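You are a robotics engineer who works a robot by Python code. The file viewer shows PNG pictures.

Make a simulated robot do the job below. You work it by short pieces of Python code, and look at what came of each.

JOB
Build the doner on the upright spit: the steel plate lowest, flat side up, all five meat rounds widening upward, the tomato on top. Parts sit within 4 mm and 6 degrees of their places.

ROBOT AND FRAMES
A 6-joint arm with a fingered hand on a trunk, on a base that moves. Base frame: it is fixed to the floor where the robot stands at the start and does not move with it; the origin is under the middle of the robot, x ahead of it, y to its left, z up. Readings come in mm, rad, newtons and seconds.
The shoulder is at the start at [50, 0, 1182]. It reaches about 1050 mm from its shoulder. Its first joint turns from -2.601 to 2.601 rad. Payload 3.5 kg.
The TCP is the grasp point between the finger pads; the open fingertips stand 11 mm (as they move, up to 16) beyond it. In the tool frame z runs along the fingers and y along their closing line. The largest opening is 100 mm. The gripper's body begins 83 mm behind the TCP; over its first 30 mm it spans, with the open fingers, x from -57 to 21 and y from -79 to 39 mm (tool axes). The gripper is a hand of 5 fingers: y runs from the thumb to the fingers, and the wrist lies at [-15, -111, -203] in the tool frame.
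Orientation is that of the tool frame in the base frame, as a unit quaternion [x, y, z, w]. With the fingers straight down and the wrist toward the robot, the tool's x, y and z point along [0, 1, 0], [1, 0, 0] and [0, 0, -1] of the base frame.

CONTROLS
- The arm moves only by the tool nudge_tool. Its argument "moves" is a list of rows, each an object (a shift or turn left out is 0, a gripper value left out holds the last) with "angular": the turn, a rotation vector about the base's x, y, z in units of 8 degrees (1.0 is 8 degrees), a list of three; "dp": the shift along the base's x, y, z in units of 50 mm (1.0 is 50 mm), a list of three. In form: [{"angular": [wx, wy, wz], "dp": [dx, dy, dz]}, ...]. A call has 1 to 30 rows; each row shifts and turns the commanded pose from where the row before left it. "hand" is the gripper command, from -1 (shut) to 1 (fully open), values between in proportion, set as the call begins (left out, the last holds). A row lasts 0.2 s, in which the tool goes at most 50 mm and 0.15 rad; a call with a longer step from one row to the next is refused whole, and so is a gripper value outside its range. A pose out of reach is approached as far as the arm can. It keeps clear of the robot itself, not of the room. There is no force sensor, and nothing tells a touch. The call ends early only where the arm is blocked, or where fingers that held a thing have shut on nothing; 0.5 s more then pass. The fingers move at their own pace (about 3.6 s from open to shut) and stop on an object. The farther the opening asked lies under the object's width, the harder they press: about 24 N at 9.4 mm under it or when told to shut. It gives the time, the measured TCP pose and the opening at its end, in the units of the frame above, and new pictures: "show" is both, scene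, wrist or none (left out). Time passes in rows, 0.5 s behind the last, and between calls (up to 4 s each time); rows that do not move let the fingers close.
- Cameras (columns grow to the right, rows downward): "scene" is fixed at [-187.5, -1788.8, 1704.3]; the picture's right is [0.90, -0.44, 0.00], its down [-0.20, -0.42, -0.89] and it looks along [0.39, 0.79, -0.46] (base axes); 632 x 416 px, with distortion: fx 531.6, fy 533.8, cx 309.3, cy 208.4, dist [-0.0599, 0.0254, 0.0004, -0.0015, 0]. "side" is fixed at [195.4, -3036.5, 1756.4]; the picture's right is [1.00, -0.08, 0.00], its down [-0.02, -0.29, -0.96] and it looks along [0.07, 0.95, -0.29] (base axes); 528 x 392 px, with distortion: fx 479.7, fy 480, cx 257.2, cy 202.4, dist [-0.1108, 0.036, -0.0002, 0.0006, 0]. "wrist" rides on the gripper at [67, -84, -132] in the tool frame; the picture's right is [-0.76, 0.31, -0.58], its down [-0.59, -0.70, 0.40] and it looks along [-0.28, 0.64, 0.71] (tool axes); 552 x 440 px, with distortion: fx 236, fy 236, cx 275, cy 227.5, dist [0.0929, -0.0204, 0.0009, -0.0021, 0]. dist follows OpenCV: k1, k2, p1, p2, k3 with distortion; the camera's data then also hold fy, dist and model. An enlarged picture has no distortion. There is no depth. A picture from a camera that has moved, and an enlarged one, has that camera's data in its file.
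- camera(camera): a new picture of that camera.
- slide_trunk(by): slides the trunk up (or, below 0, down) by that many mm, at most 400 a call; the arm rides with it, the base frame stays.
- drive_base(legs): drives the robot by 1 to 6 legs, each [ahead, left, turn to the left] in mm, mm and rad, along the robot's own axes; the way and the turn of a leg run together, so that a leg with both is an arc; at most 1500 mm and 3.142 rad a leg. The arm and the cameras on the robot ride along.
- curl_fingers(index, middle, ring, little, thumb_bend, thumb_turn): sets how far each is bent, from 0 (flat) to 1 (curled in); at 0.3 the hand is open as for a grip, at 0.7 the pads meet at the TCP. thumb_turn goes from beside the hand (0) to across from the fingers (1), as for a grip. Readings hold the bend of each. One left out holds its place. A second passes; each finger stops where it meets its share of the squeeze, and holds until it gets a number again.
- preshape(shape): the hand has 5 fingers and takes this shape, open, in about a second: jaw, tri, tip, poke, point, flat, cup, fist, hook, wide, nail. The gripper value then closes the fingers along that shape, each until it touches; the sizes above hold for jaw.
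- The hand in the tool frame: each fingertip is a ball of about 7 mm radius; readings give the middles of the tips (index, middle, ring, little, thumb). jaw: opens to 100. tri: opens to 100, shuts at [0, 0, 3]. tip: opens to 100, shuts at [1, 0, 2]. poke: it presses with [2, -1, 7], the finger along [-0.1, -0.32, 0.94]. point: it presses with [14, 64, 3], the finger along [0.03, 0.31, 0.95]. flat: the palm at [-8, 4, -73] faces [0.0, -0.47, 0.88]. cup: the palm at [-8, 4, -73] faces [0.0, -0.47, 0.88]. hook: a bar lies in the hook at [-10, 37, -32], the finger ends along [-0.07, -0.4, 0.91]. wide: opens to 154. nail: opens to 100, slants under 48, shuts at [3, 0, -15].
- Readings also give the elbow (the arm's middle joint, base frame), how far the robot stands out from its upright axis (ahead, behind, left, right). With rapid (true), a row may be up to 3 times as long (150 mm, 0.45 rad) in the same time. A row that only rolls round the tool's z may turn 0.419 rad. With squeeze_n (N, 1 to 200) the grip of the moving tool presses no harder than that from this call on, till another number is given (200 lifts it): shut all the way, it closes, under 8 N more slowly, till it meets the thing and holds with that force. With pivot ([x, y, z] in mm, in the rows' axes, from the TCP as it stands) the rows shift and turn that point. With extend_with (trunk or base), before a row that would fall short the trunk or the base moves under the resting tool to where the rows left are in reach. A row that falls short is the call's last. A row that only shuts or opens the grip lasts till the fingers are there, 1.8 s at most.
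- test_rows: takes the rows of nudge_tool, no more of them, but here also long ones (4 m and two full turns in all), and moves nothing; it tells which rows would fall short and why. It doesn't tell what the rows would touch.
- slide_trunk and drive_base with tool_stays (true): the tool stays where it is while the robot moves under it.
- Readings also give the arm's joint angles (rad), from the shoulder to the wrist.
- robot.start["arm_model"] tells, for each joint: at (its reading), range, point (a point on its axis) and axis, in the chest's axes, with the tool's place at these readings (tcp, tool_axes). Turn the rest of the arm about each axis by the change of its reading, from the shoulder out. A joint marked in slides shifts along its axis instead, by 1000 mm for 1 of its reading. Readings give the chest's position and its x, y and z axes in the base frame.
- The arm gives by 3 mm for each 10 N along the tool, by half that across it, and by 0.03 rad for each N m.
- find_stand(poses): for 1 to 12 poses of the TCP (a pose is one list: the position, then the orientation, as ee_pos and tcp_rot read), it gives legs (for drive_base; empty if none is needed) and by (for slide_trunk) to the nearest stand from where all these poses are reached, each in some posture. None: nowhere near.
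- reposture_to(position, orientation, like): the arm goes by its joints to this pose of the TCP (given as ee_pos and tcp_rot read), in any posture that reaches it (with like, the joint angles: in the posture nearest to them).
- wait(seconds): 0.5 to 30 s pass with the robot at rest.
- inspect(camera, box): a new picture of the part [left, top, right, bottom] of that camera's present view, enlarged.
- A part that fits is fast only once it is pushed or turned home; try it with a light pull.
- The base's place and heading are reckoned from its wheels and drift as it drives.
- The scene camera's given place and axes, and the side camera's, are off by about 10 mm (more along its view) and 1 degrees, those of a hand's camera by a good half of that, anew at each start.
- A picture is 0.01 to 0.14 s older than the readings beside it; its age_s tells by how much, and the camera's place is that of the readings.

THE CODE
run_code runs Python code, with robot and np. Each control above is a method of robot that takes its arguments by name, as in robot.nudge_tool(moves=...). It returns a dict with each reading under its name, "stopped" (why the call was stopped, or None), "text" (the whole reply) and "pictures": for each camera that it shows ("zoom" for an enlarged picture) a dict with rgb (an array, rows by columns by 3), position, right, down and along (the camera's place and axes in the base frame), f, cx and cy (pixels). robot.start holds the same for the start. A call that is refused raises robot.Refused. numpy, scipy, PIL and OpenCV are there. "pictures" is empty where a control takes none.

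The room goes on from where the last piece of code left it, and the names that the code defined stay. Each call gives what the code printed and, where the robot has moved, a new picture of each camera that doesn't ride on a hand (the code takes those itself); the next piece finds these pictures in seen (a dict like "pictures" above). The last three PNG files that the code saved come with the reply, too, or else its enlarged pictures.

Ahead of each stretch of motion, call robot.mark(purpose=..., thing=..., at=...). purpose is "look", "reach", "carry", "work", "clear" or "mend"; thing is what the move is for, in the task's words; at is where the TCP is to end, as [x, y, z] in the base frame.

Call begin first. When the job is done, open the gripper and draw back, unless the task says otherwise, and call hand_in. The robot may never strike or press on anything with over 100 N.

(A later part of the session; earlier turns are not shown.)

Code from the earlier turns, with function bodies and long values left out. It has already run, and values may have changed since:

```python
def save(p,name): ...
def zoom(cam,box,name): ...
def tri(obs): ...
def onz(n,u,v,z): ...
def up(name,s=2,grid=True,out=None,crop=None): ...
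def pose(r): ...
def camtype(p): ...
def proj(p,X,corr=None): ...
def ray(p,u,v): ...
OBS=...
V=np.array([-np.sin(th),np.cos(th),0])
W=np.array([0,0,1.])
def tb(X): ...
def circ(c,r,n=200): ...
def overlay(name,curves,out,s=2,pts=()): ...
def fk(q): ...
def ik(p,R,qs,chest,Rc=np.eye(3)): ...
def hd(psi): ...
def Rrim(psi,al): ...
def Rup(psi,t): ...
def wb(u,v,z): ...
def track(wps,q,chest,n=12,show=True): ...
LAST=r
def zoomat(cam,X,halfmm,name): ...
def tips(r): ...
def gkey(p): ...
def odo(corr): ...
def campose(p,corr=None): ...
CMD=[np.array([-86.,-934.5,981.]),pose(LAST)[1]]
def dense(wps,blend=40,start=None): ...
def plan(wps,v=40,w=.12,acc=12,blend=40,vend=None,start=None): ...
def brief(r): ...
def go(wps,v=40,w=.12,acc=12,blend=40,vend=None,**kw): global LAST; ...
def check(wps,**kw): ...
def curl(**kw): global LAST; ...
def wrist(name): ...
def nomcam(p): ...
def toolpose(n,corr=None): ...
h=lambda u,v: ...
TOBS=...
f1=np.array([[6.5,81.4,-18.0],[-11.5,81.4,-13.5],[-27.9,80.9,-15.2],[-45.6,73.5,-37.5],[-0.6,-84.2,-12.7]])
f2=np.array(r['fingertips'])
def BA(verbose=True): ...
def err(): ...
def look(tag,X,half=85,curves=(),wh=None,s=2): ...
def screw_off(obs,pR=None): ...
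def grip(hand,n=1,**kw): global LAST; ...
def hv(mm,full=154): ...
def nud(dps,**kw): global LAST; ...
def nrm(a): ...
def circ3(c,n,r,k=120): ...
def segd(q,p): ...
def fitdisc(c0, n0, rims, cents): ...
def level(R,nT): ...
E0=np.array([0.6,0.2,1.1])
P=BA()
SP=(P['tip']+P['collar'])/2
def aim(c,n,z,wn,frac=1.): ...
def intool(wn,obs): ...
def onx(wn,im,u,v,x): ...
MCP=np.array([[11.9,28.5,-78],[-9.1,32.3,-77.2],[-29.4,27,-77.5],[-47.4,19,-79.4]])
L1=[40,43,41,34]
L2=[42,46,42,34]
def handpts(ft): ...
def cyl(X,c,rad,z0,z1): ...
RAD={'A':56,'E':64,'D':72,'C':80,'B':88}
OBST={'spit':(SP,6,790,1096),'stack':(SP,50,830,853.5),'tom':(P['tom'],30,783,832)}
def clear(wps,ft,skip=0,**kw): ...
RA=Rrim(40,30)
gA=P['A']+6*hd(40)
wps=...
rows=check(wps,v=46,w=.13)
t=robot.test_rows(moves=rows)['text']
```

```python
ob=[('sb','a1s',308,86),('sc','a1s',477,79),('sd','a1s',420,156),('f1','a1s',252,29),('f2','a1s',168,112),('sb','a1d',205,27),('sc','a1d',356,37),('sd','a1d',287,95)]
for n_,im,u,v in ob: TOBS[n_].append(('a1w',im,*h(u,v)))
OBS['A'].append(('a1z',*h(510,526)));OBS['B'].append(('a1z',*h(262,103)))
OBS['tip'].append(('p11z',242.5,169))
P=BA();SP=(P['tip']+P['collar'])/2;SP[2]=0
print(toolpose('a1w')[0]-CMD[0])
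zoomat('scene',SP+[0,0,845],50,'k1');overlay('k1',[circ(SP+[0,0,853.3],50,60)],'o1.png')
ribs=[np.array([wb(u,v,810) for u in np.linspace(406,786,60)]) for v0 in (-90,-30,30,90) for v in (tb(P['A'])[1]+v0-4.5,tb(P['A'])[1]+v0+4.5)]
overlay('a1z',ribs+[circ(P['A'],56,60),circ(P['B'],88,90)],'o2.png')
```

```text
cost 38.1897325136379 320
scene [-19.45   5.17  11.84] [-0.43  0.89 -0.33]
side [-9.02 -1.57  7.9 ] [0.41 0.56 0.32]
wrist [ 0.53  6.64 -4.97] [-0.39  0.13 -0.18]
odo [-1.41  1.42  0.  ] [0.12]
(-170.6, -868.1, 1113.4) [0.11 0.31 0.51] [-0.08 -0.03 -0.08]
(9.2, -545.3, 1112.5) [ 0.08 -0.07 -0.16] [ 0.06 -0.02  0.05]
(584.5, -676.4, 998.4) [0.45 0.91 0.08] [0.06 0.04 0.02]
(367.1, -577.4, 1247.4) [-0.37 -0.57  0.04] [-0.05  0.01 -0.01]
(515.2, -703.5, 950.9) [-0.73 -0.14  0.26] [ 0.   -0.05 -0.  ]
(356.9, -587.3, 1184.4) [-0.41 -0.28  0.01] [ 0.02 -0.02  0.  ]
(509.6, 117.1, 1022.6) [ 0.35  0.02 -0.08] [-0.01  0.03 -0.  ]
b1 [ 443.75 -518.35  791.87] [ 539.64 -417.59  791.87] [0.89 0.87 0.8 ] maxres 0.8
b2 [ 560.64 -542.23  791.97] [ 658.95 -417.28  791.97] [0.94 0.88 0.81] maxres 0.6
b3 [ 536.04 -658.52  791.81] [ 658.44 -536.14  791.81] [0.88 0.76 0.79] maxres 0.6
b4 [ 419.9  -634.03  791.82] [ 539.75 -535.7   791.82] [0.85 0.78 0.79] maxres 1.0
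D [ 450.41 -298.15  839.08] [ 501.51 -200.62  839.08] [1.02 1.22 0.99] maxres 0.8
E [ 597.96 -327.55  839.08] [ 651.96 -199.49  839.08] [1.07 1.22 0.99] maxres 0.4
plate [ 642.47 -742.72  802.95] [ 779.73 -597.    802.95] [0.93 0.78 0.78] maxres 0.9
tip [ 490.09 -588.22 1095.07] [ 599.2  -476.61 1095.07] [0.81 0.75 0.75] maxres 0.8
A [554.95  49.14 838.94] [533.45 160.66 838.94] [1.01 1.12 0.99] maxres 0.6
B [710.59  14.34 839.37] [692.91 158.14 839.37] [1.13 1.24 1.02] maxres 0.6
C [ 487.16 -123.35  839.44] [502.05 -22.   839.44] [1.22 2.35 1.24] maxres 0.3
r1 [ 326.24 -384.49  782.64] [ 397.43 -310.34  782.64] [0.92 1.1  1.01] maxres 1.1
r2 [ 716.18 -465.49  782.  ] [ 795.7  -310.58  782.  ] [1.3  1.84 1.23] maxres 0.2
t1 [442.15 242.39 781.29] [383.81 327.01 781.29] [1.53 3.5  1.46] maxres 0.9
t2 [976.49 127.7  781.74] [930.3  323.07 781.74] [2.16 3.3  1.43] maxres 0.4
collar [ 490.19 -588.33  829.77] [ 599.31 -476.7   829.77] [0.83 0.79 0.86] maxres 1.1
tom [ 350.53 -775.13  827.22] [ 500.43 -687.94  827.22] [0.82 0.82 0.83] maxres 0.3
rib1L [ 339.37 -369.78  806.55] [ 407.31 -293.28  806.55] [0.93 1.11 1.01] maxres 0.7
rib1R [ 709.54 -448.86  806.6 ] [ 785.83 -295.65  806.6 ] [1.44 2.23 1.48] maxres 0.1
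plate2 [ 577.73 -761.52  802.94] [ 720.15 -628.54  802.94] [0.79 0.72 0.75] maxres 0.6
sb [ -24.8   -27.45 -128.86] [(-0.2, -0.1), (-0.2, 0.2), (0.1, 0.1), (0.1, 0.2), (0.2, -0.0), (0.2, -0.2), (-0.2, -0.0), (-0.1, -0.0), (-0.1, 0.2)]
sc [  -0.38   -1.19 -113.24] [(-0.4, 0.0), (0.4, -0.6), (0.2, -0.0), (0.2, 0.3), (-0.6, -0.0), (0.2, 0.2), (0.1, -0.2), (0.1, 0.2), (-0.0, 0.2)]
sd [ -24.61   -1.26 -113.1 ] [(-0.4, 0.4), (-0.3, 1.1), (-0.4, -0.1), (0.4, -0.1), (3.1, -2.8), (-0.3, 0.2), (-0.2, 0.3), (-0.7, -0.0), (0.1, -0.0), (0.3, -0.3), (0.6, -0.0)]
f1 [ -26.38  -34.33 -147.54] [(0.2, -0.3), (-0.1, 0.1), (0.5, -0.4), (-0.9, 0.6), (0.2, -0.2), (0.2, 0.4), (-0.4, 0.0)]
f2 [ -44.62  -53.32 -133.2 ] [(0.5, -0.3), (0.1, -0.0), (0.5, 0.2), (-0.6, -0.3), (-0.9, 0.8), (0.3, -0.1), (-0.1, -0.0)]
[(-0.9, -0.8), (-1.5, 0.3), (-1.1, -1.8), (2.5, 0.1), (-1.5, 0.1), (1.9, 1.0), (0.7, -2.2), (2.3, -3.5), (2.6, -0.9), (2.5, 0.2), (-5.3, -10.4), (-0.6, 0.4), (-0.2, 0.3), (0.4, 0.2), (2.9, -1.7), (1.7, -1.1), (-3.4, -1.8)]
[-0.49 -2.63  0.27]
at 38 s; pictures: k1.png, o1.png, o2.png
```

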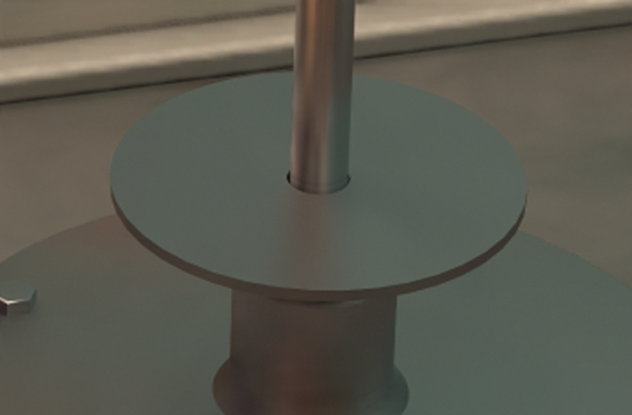

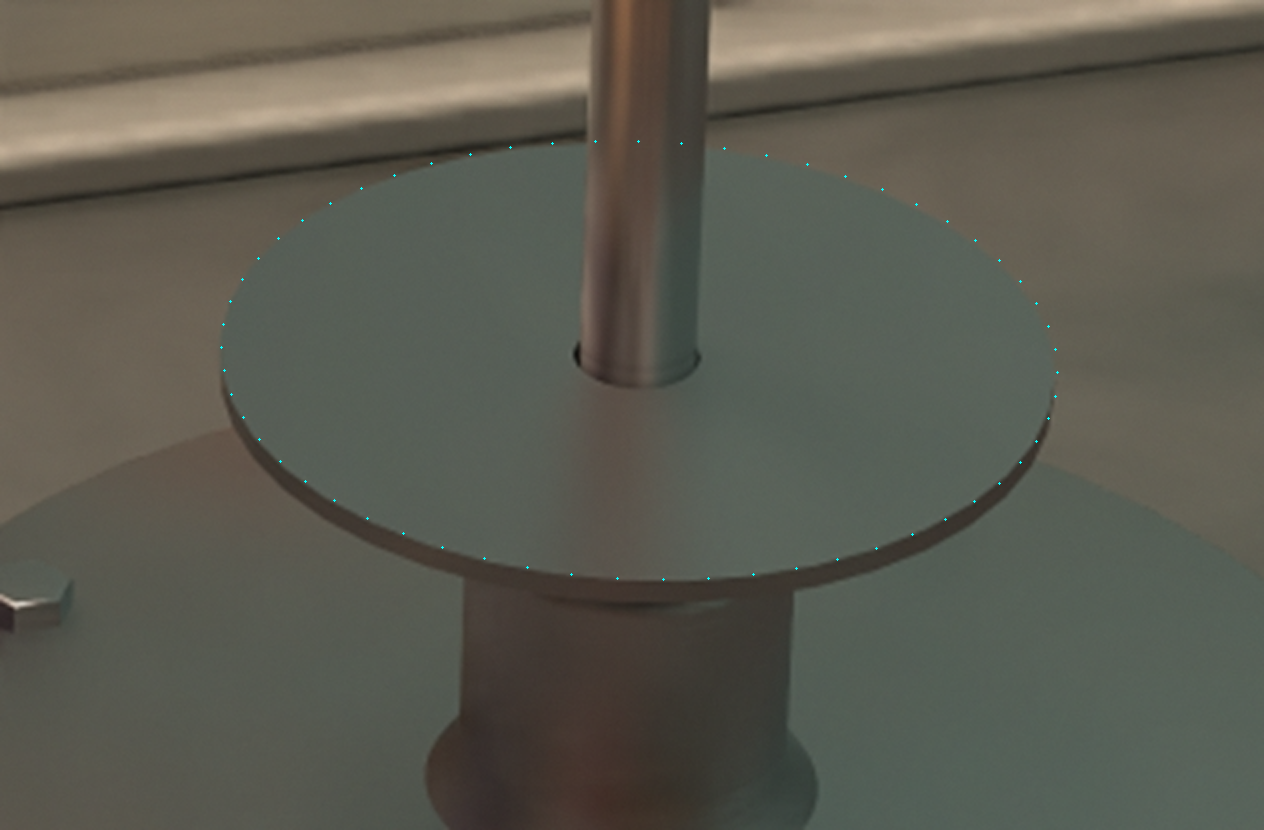

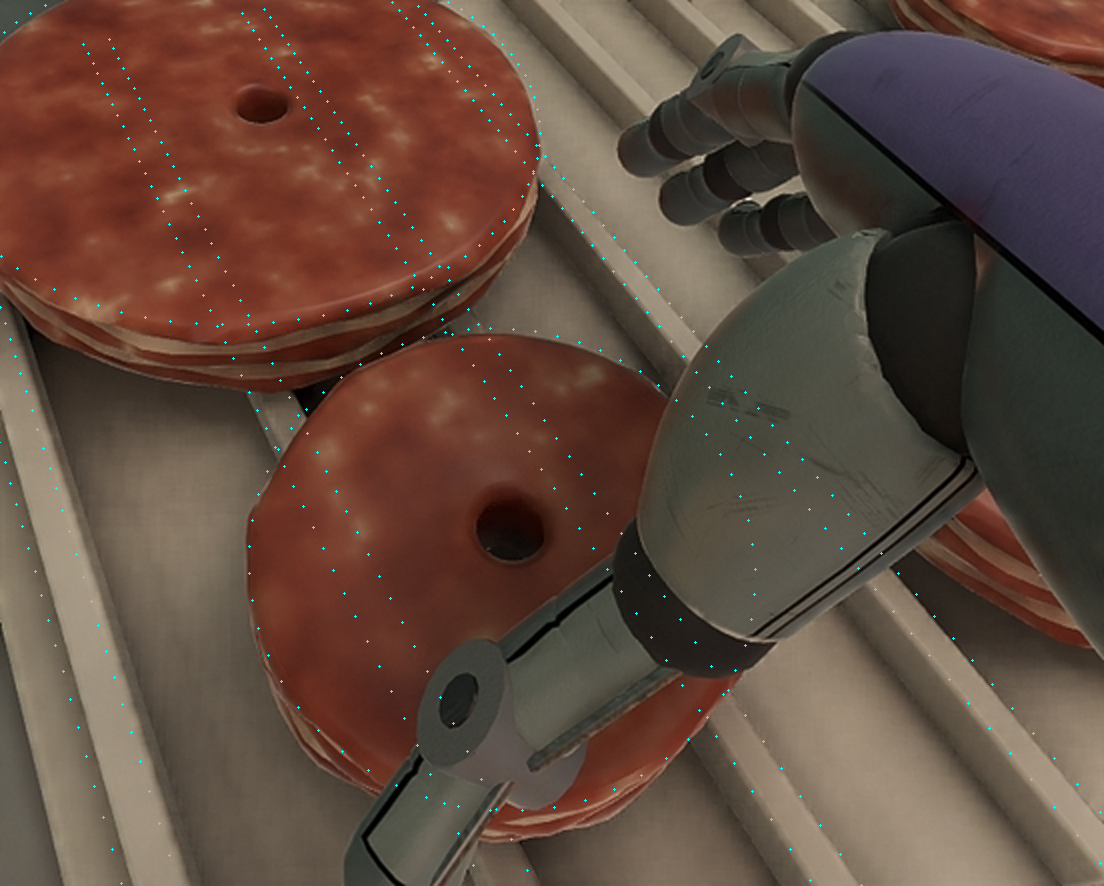

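```python
OBST.update({k:(P[k].copy(),RAD[k],809.5,839.5) for k in RAD})
EA=np.array([-.5,-2.2,.8])
gA=P['A']+7*hd(40);gA[2]=825.5
wps=[(gA-EA+[0,0,30],RA),(gA-EA,RA)]
clear(wps,LAST['fingertips'])
r=go(wps,v=18,acc=8,vend=4,blend=10)
r=nud([[0,0,0]]*7,hand=hv(85),squeeze_n=22)
look('a2',P['A']+[0,0,0],70,[circ(P['A'],56,60)],wh=85)
```

```text
clear {'A': (1.4, 0.89), 'C': (19.9, 0.67), 'B': (22.4, 0.89)}
7 rows
t 39.4 stopped None pos [561.2  54.8 826.5] tb [538.43 167.47 826.5 ] err [-0.41  0.14  1.8 ] [-0.17  0.19  0.3 ] w 134.8 bend [0.19, 0.2, 0.18, 0.06, 0.0, 1.0] 
 q [-0.663, 1.306, 0.0, 0.225, -0.84, -1.084, 2.236] chest [-177.0, -319.3, 1181.6] 
 tips [[5.3, 72.7, -11.1], [-11.6, 74.8, -7.6], [-26.6, 74.6, -10.6], [-44.9, 69.2, -33.5], [0.9, -76.7, -9.4]]
t 41.9 stopped None pos [561.7  53.1 828.5] tb [539.26 165.9  828.5 ] err [ 0.09 -1.56  3.8 ] [-0.99 -0.53  0.42] w 100.1 bend [0.28, 0.32, 0.33, 0.41, 0.17, 0.96] 
 q [-0.668, 1.302, 0.0, 0.225, -0.859, -1.089, 2.244] chest [-177.4, -319.8, 1181.2] 
 tips [[6.9, 58.2, -0.3], [-11.0, 55.8, 2.5], [-27.2, 52.5, 1.3], [-43.1, 44.6, -17.0], [3.4, -63.8, 0.5]]
at 42 s; pictures: scene, side, o1.png, o2.png, o3.png
```

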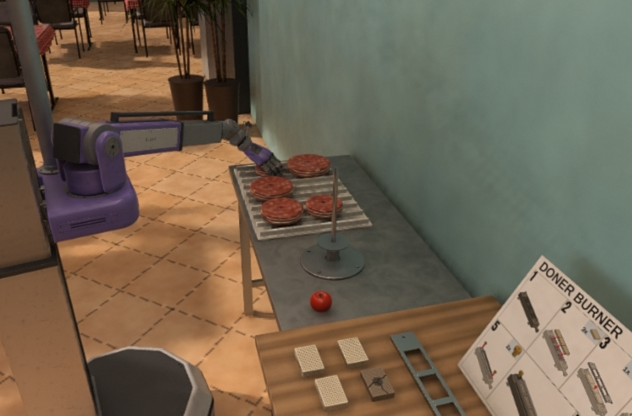

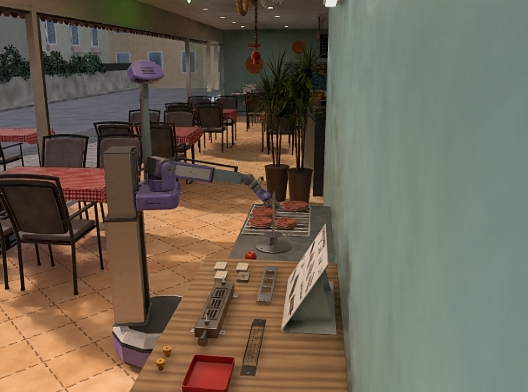

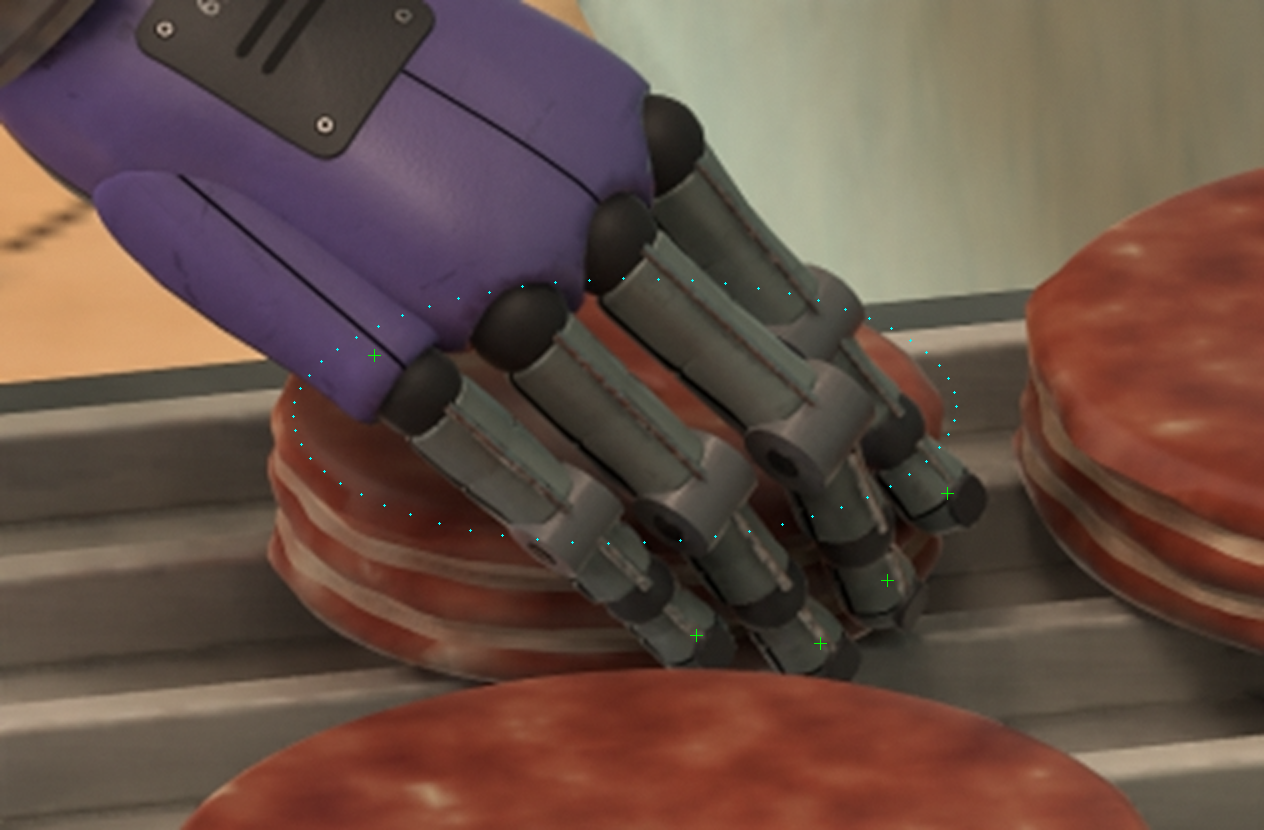

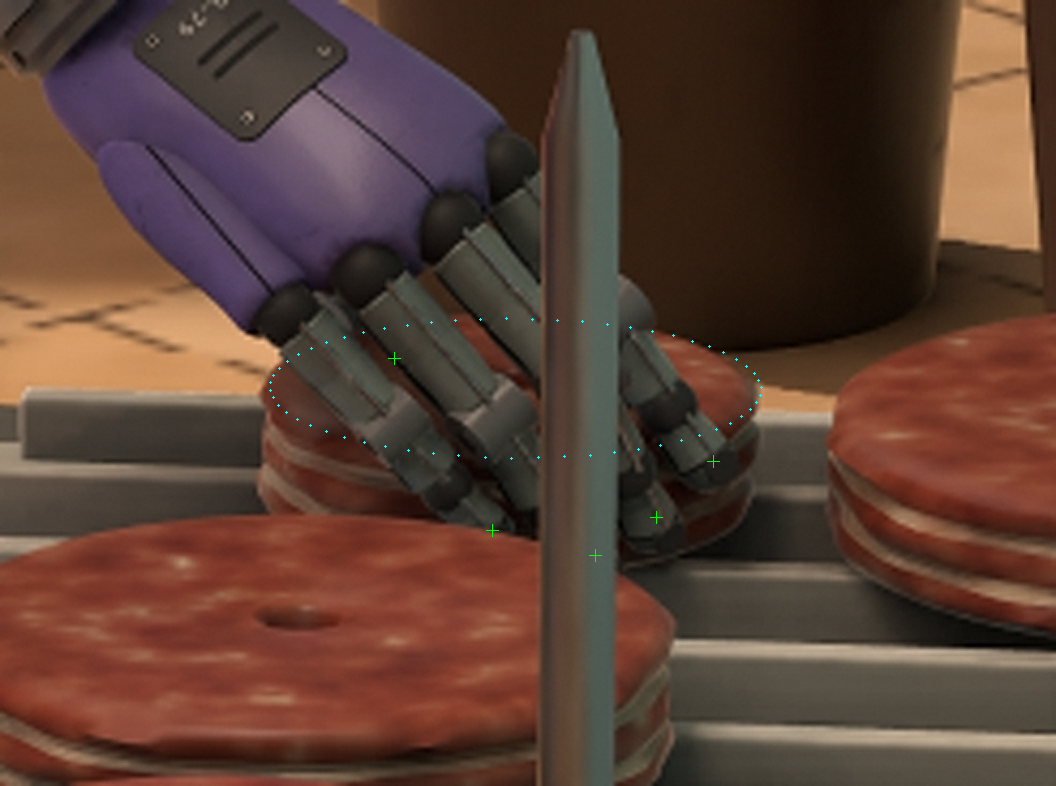

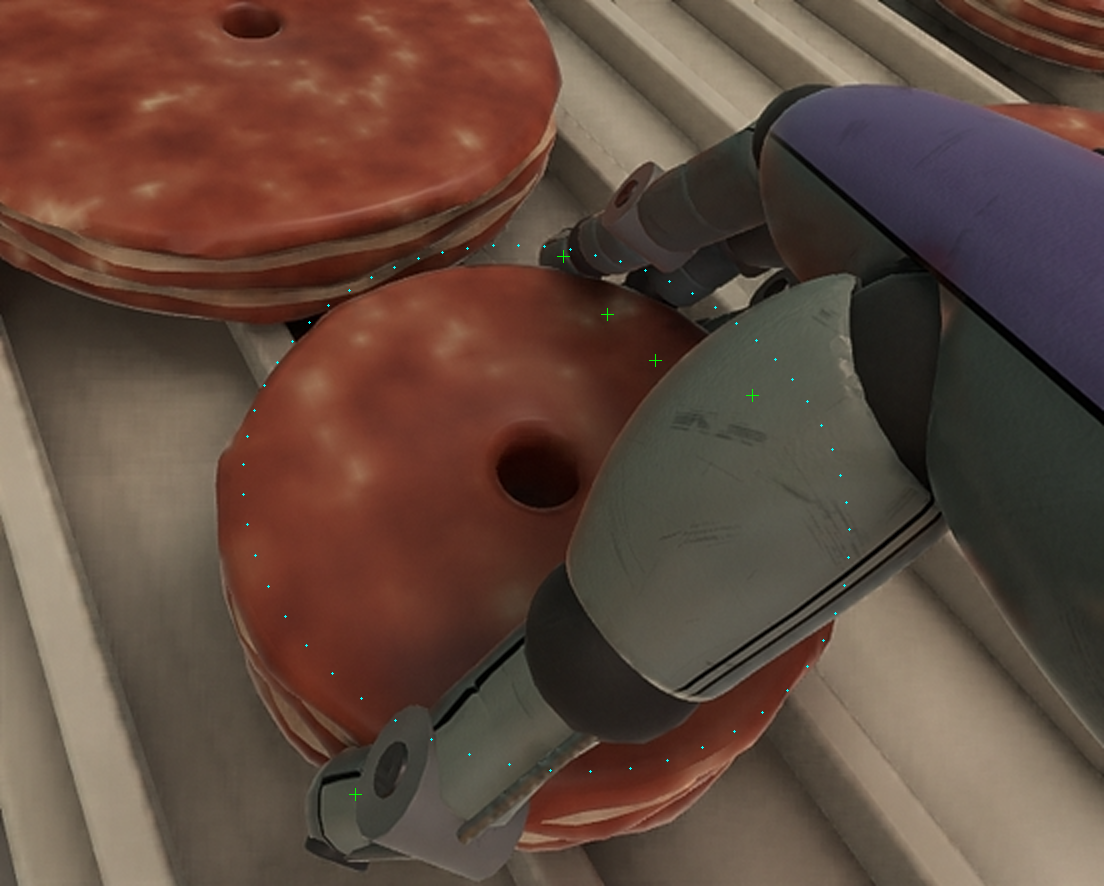

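```python
robot.mark(purpose='carry',thing='smallest meat round',at=(SP+[0,0,870]).tolist())
r=go([(CMD[0]+[0,0,40],None)],v=14,acc=5)
look('a3',P['A']+[0,0,40],70,[circ(P['A']+[0,0,38],56,60)],wh=85)
```

```text
6 rows
t 43.4 stopped None pos [563.5  55.2 864.6] tb [540.6  168.32 864.6 ] err [ 1.89  0.54 -0.1 ] [-0.4   0.1   0.38] w 100.7 bend [0.29, 0.31, 0.34, 0.41, 0.17, 0.96] 
 q [-0.665, 1.36, 0.0, 0.216, -0.824, -1.122, 2.192] chest [-176.3, -318.9, 1181.5] 
 tips [[6.0, 58.4, -1.0], [-11.0, 55.8, 2.5], [-27.2, 52.5, 1.3], [-43.1, 44.6, -17.0], [2.2, -64.2, 1.0]]
at 43 s; pictures: scene, side, o1.png, o2.png, o3.png
```

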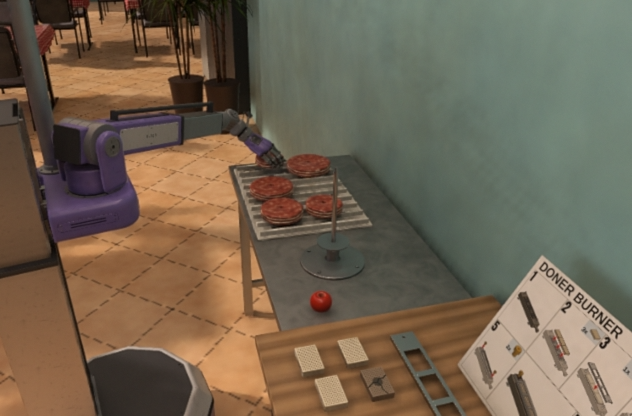

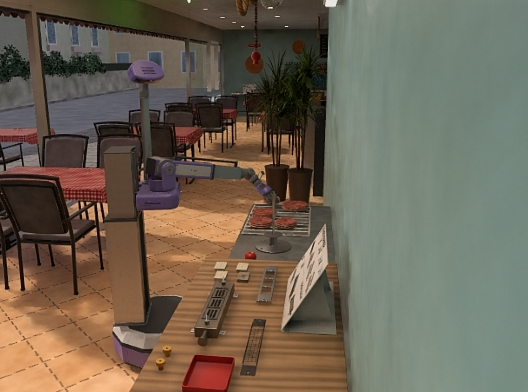

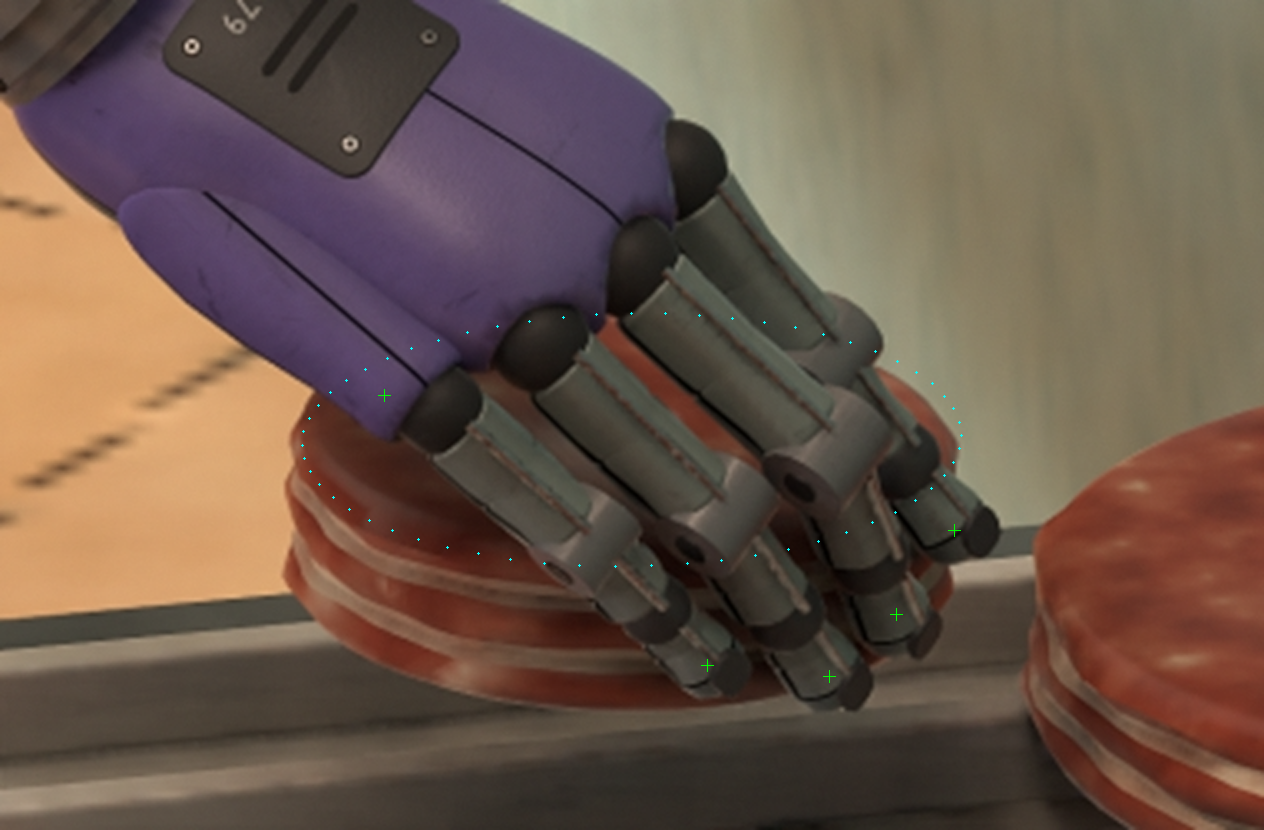

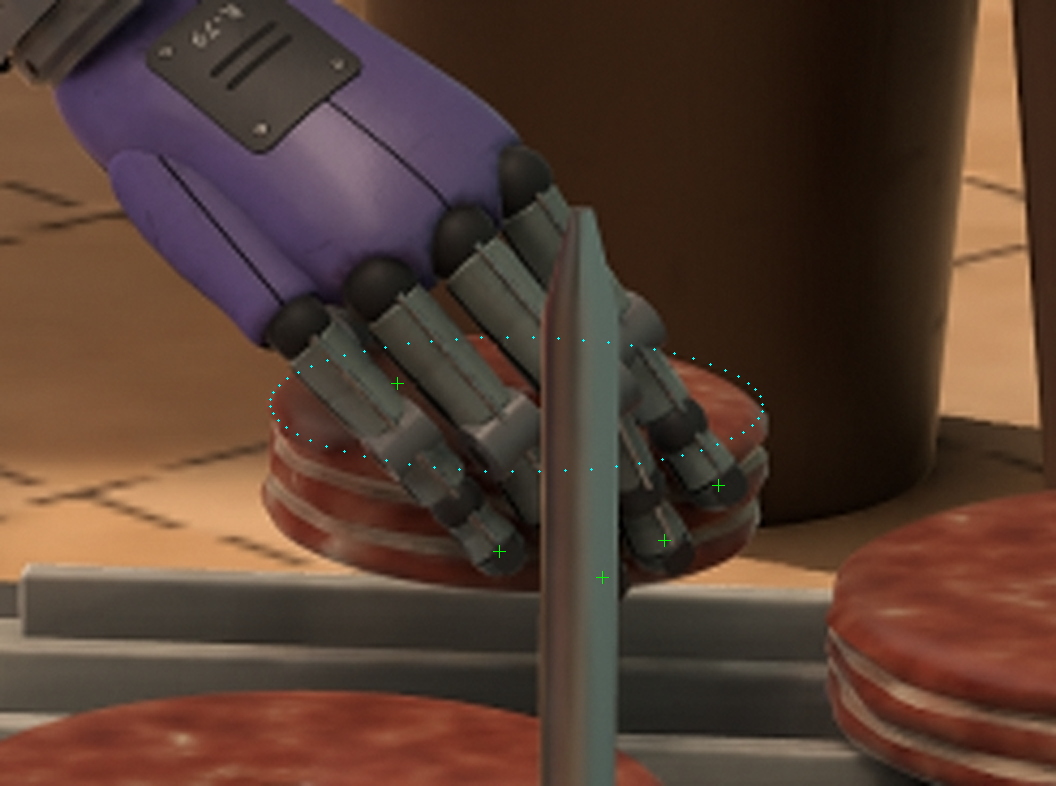

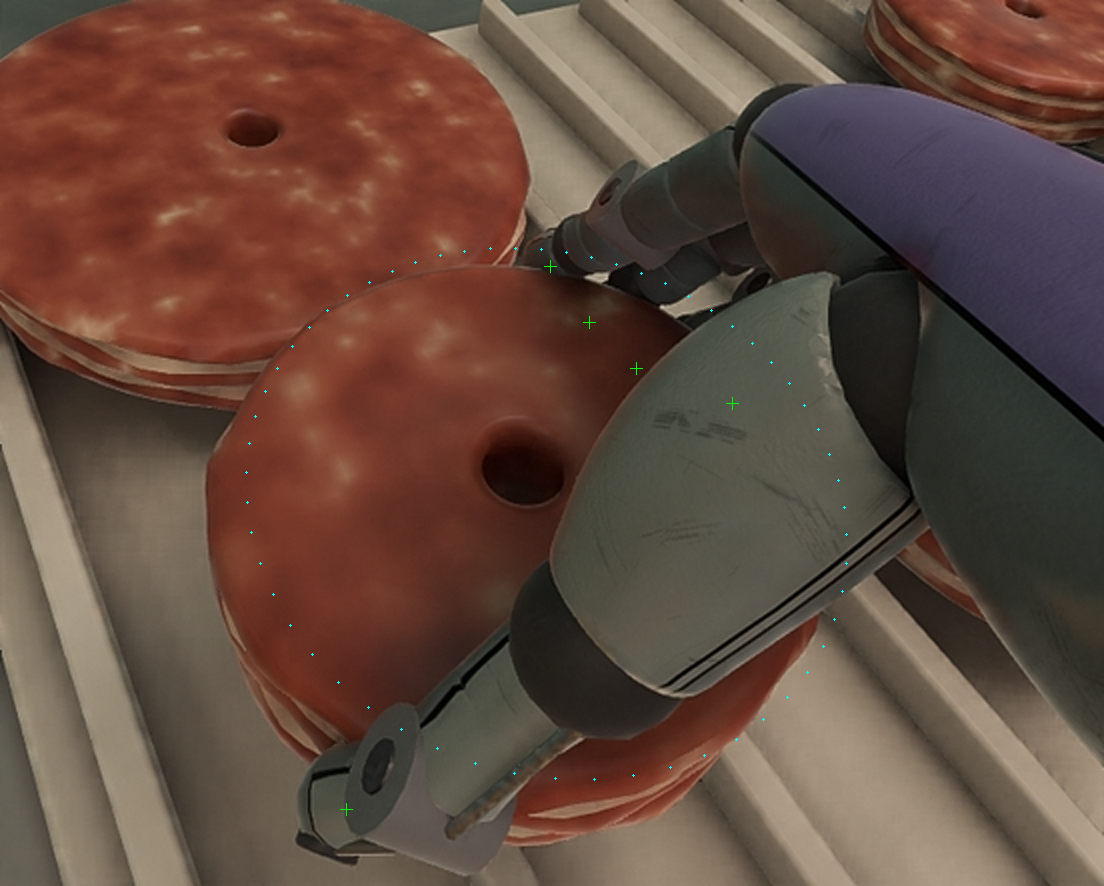

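```python
def inhand(wn,im,u,v,z=839.):
    c=onz(im,*h(u,v),z);p,R=toolpose(wn);return R.T@(c-p),R.T@W
cT,nT=inhand('a2w','a2z',537,468);print(cT,nT)
p,R=toolpose('a3w');print(proj('a3z',p+R@cT)*2+.5,(522,466))
R1=level(Rrim(50,30),nT)
top=SP+[0,0,1136]-R1@cT-[1,.2,.3]
wps=[(CMD[0]+[0,0,40]-20*V,None),(top+110*V+[0,0,22],R1),(top,R1)]
rows=check(wps,v=38,acc=9,vend=6);clear(wps,LAST['fingertips']);t=robot.test_rows(moves=rows)['text'];print(t)
def held_clear(wps,rad,**kw):
    rows,pk,Rk=plan(wps,**dict(kw,v=8,w=.024));C=pk+Rk.apply(cT);d=np.linalg.norm(C[:,:2]-SP[:2],axis=1)
    m=d<rad+12;print('bottom over tip',(C[m,2]-30-1095.5).min() if m.any() else None)
held_clear(wps,56)
if t.startswith('every'):
    r=go(wps,v=38,acc=9,vend=6)
    p,R=pose(r);c=p+R@cT;n=R@nT
    spit=np.array([SP+[0,0,z] for z in np.linspace(850,1095.5,50)])
    look('a4',c-[0,0,25],70,[circ3(c,n,56,60),circ3(c-30*n,n,56,60),circ3(c,n,9,20),spit],wh=95);print(c-SP)
```

```text
[  1.75  -4.84 -13.43] [ 0.5   0.02 -0.87]
[[518.83 464.34]] (522, 466)
25 rows; q min [-0.662, 1.355, 0.019, -0.823, -1.135, 0.541] max [0.501, 1.814, 0.213, 0.157, -0.944, 2.204] end [0.501, 1.772, 0.056, 0.157, -0.96, 0.541] dq [0.07 0.03 0.02 0.07 0.02 0.11]
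clear {'spit': (25.8, 0.91), 'A': (3.0, 0.0), 'C': (44.9, 0.01), 'B': (33.9, 0.0)}
every row is in reach
fingertips at the last pose, as now bent (base frame): [[537.0, -632.0, 1128.0], [526.0, -638.0, 1116.0], [512.0, -646.0, 1109.0], [490.0, -654.0, 1117.0], [460.0, -538.0, 1122.0]]
bottom over tip 10.200000000000045
25 rows
t 49.4 stopped None pos [ 497.4 -588.7 1124. ] tb [ 606.45 -475.6  1124.  ] err [1.   0.55 0.69] [ 0.03 -0.35  0.18] w 100.6 bend [0.29, 0.32, 0.34, 0.41, 0.17, 0.96] 
 q [0.492, 1.773, 0.0, 0.056, 0.155, -0.956, 0.546] chest [-176.9, -320.8, 1181.8] 
 tips [[6.0, 58.4, -1.0], [-11.0, 55.8, 2.5], [-26.6, 53.2, 0.6], [-43.1, 44.6, -17.0], [2.2, -64.2, 1.0]]
[  -0.07    0.32 1136.35]
at 49 s; pictures: scene, side, o1.png, o2.png, o3.png
```

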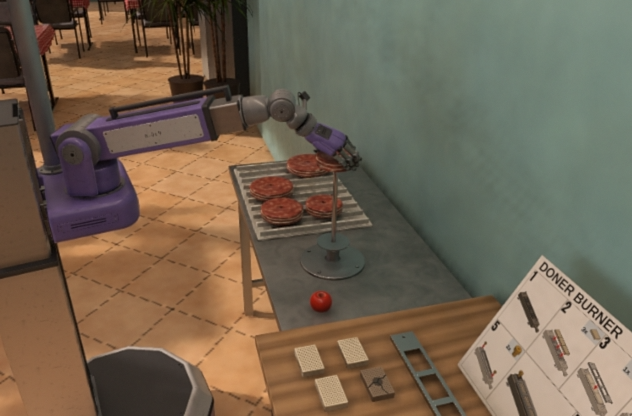

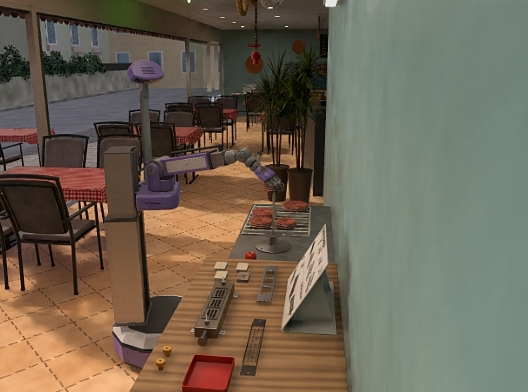

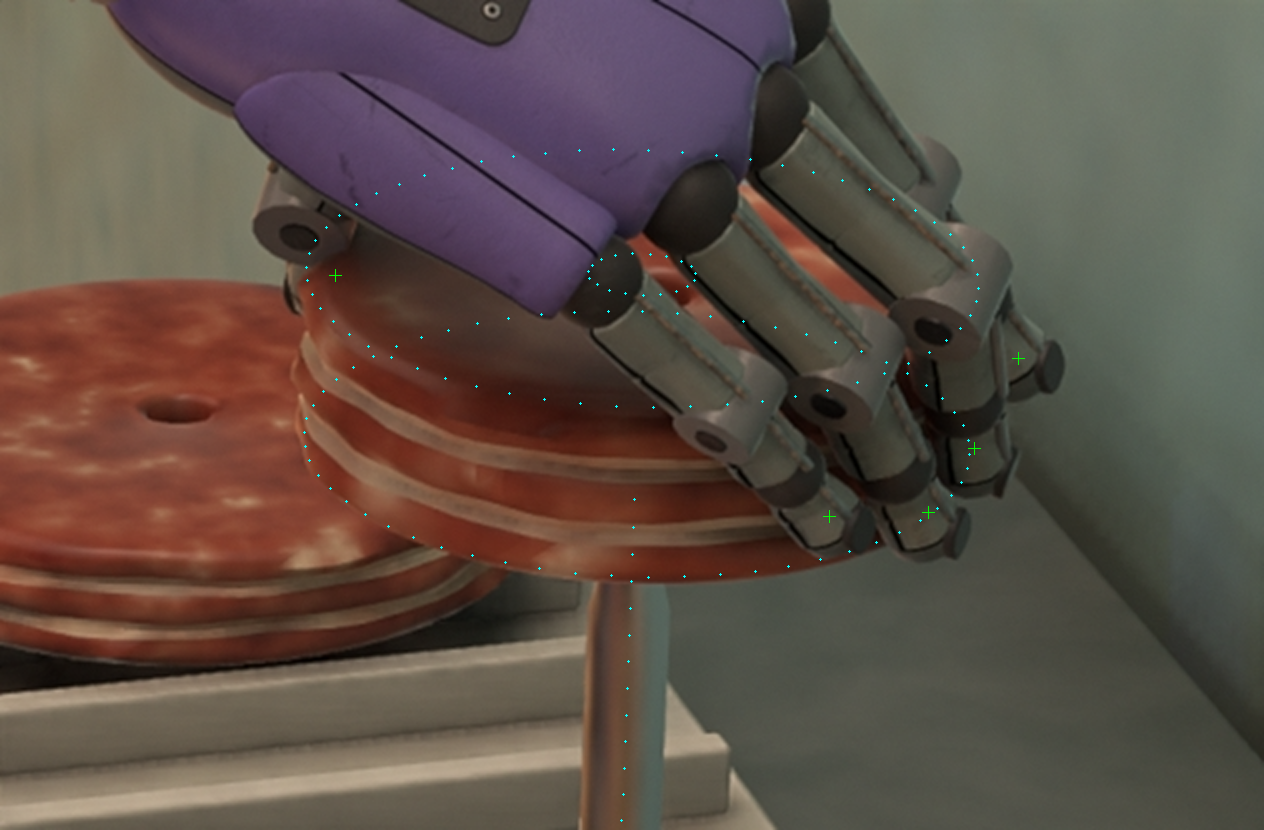

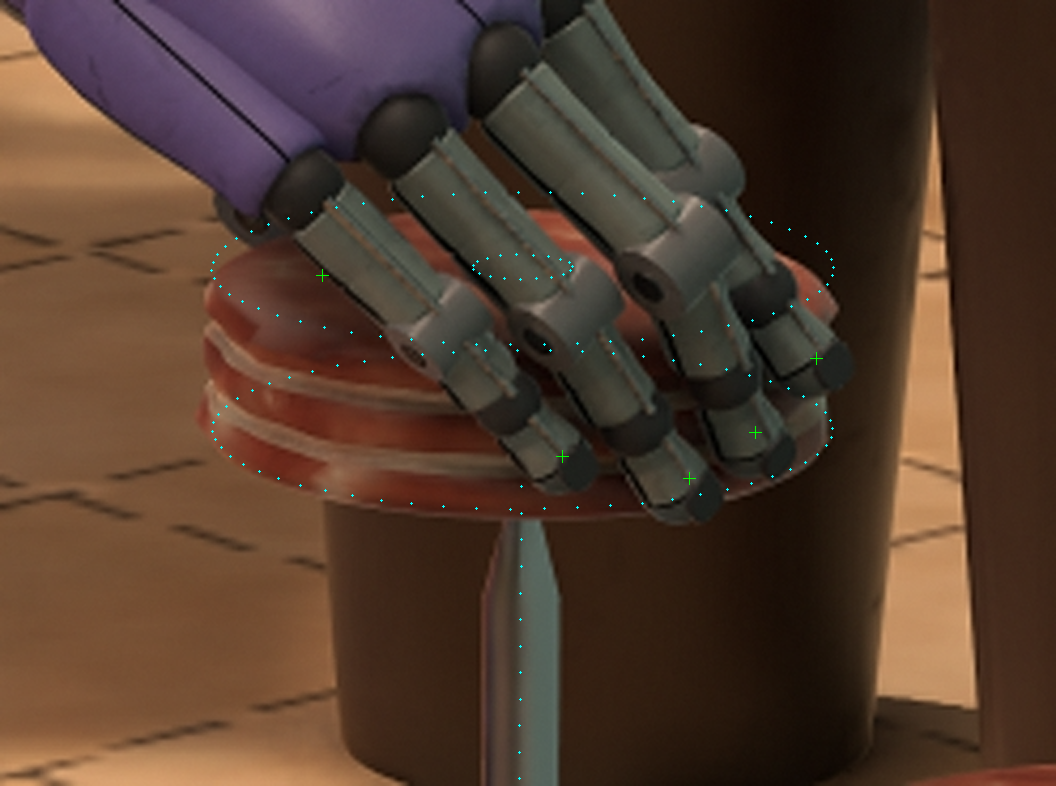

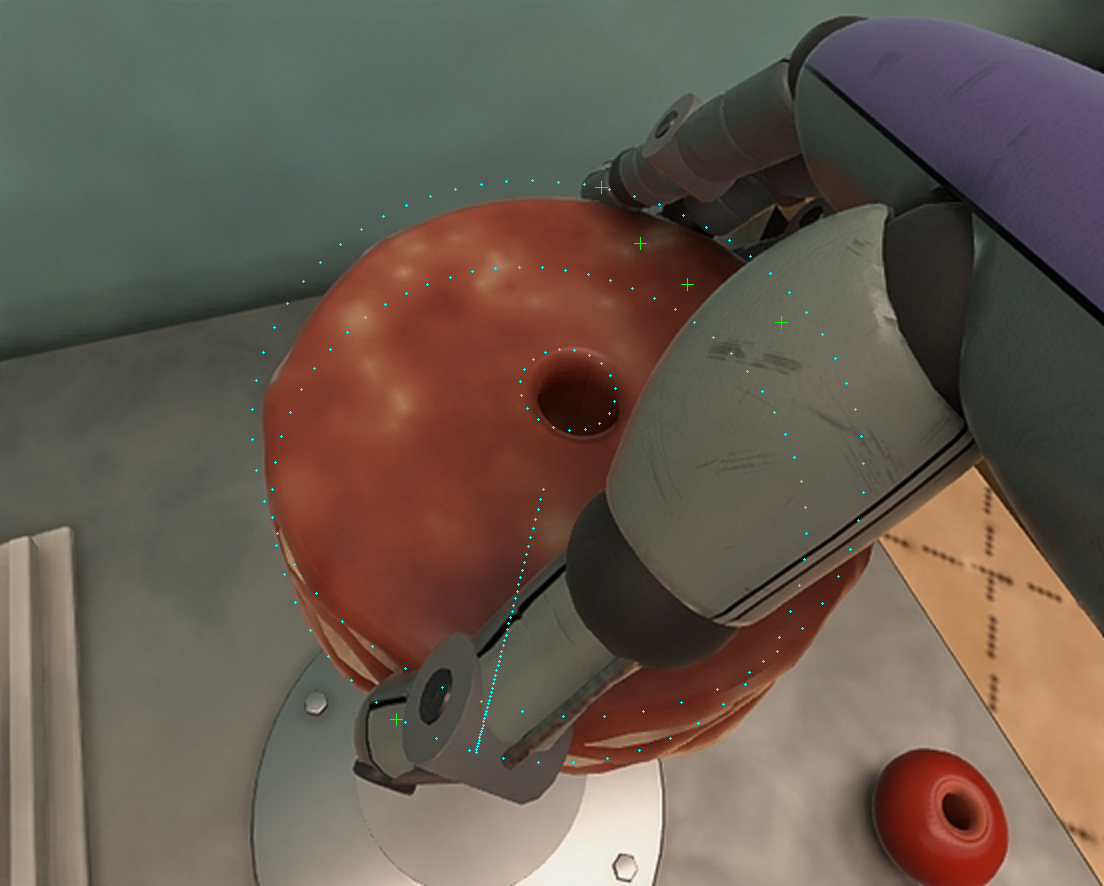

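```python
OBST.pop('A');OBST['spit']=(SP,6,790,1096)
a=CMD[0]+1.0*hd(50)
clear([(a-[0,0,8],None),(a-[0,0,253],None)],LAST['fingertips'],skip=5)
r=go([(a-[0,0,8],None),(a-[0,0,75],None)],v=12,acc=5,blend=5)
p,R=pose(r);c=p+R@cT;n=R@nT
look('a5',c,70,[circ3(c,n,56,60),circ3(c,n,9,20),spit],wh=95,s=1)
```

```text
clear {'spit': (15.1, 0.97), 'stack': (3.8, 0.97)}
9 rows
t 51.6 stopped None pos [ 498.5 -589.1 1048.3] tb [ 607.6  -475.77 1048.3 ] err [ 1.32 -0.47 -0.01] [ 0.03 -0.35  0.18] w 100.6 bend [0.29, 0.32, 0.34, 0.41, 0.17, 0.96] 
 q [0.49, 1.632, 0.0, 0.047, 0.173, -0.815, 0.52] chest [-176.9, -320.6, 1181.8] 
 tips [[6.0, 57.2, -0.8], [-11.5, 55.0, 4.6], [-27.9, 52.5, 0.5], [-43.1, 44.6, -17.0], [3.5, -63.6, 0.8]]
at 52 s; pictures: scene, side, o1.png, o2.png, o3.png
```

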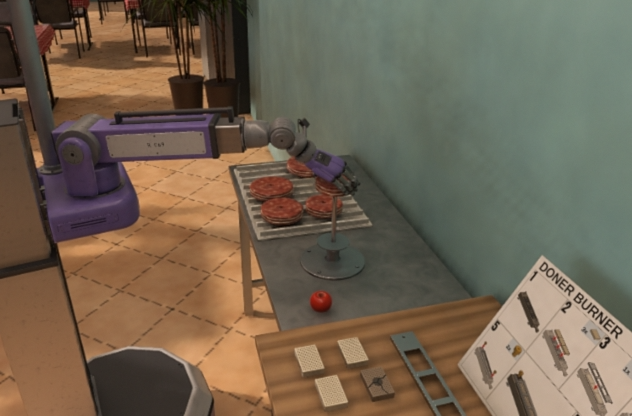

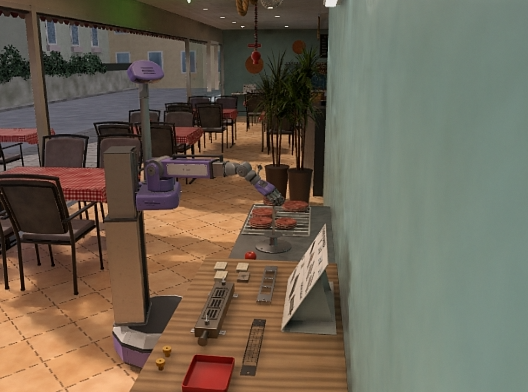

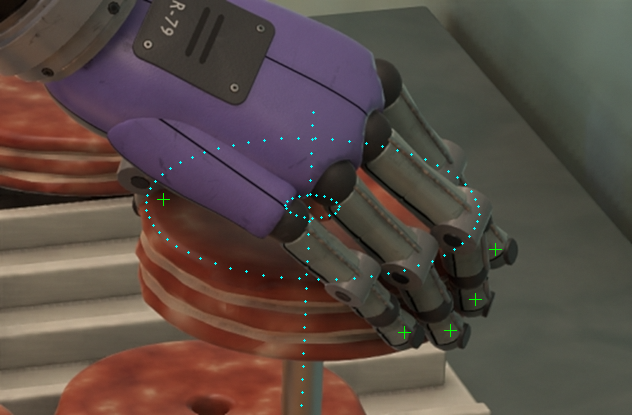

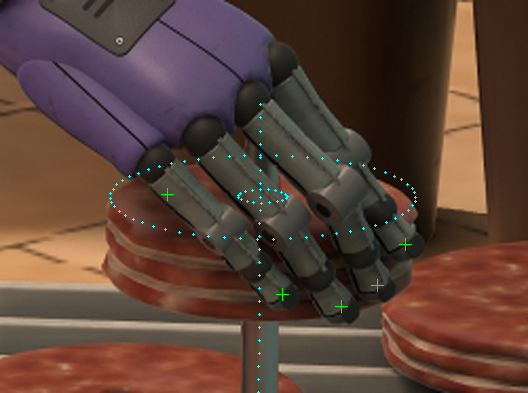

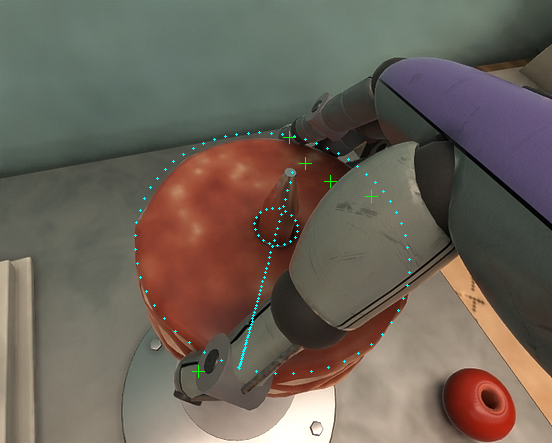

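```python
r=go([(CMD[0]-[0,0,176],None)],v=25,acc=8,vend=3)
c=SP+[0,0,883]
look('a6',c-[0,0,10],70,[circ3(c,W,56,60),circ3(c-30*W,W,56,60)],wh=95,s=1)
OBST['stack']=(SP,56,853,883)
RE=Rrim(8,30);gE=P['E']+8*hd(8)-2*hd(-82);gE[2]=824.5
wps=[(CMD[0]+[0,0,30]-8*hd(50),Rrim(42,30)),(wb(566,-476,912),Rrim(3,30)),(wb(568,-365,912),Rrim(3,30)),(gE-E0+[0,0,62]-15*V,RE),(gE-E0+[0,0,42],RE)]
rows=check(wps,v=40,w=.13,blend=30);clear(wps,f1,blend=30);print(robot.test_rows(moves=rows)['text'])
clear([(gE,RE)],f1,start=(gE+[0,0,40],RE))
```

```text
13 rows
t 54.4 stopped None pos [ 496.6 -588.8  873.8] tb [ 605.68 -475.86  873.8 ] err [-0.58 -0.17  1.49] [ 0.02 -0.47 -0.06] w 100.6 bend [0.29, 0.32, 0.34, 0.41, 0.16, 0.96] 
 q [0.49, 1.304, 0.0, 0.065, 0.267, -0.492, 0.403] chest [-177.3, -320.7, 1181.0] 
 tips [[7.0, 56.8, -1.3], [-9.9, 53.9, 3.5], [-27.4, 52.9, 1.7], [-43.1, 44.6, -17.0], [2.5, -65.0, 1.3]]
18 rows; q min [-0.177, 1.305, 0.031, -0.832, -1.166, 0.406] max [0.495, 1.376, 0.172, 0.261, -0.501, 2.266] end [-0.177, 1.343, 0.172, -0.832, -1.166, 2.266] dq [0.08 0.02 0.03 0.2  0.11 0.28]
clear {'spit': (15.1, 0.0), 'stack': (-1.5, 0.0), 'E': (23.9, 0.99), 'D': (55.4, 0.99)}
every row is in reach
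fingertips at the last pose, as now bent (base frame): [[609.0, -384.0, 870.0], [597.0, -381.0, 857.0], [581.0, -378.0, 851.0], [558.0, -369.0, 859.0], [614.0, -262.0, 866.0]]
clear {'E': (-4.8, 0.86), 'D': (21.7, 0.86)}
at 54 s; pictures: scene, side, o1.png, o2.png, o3.png
```

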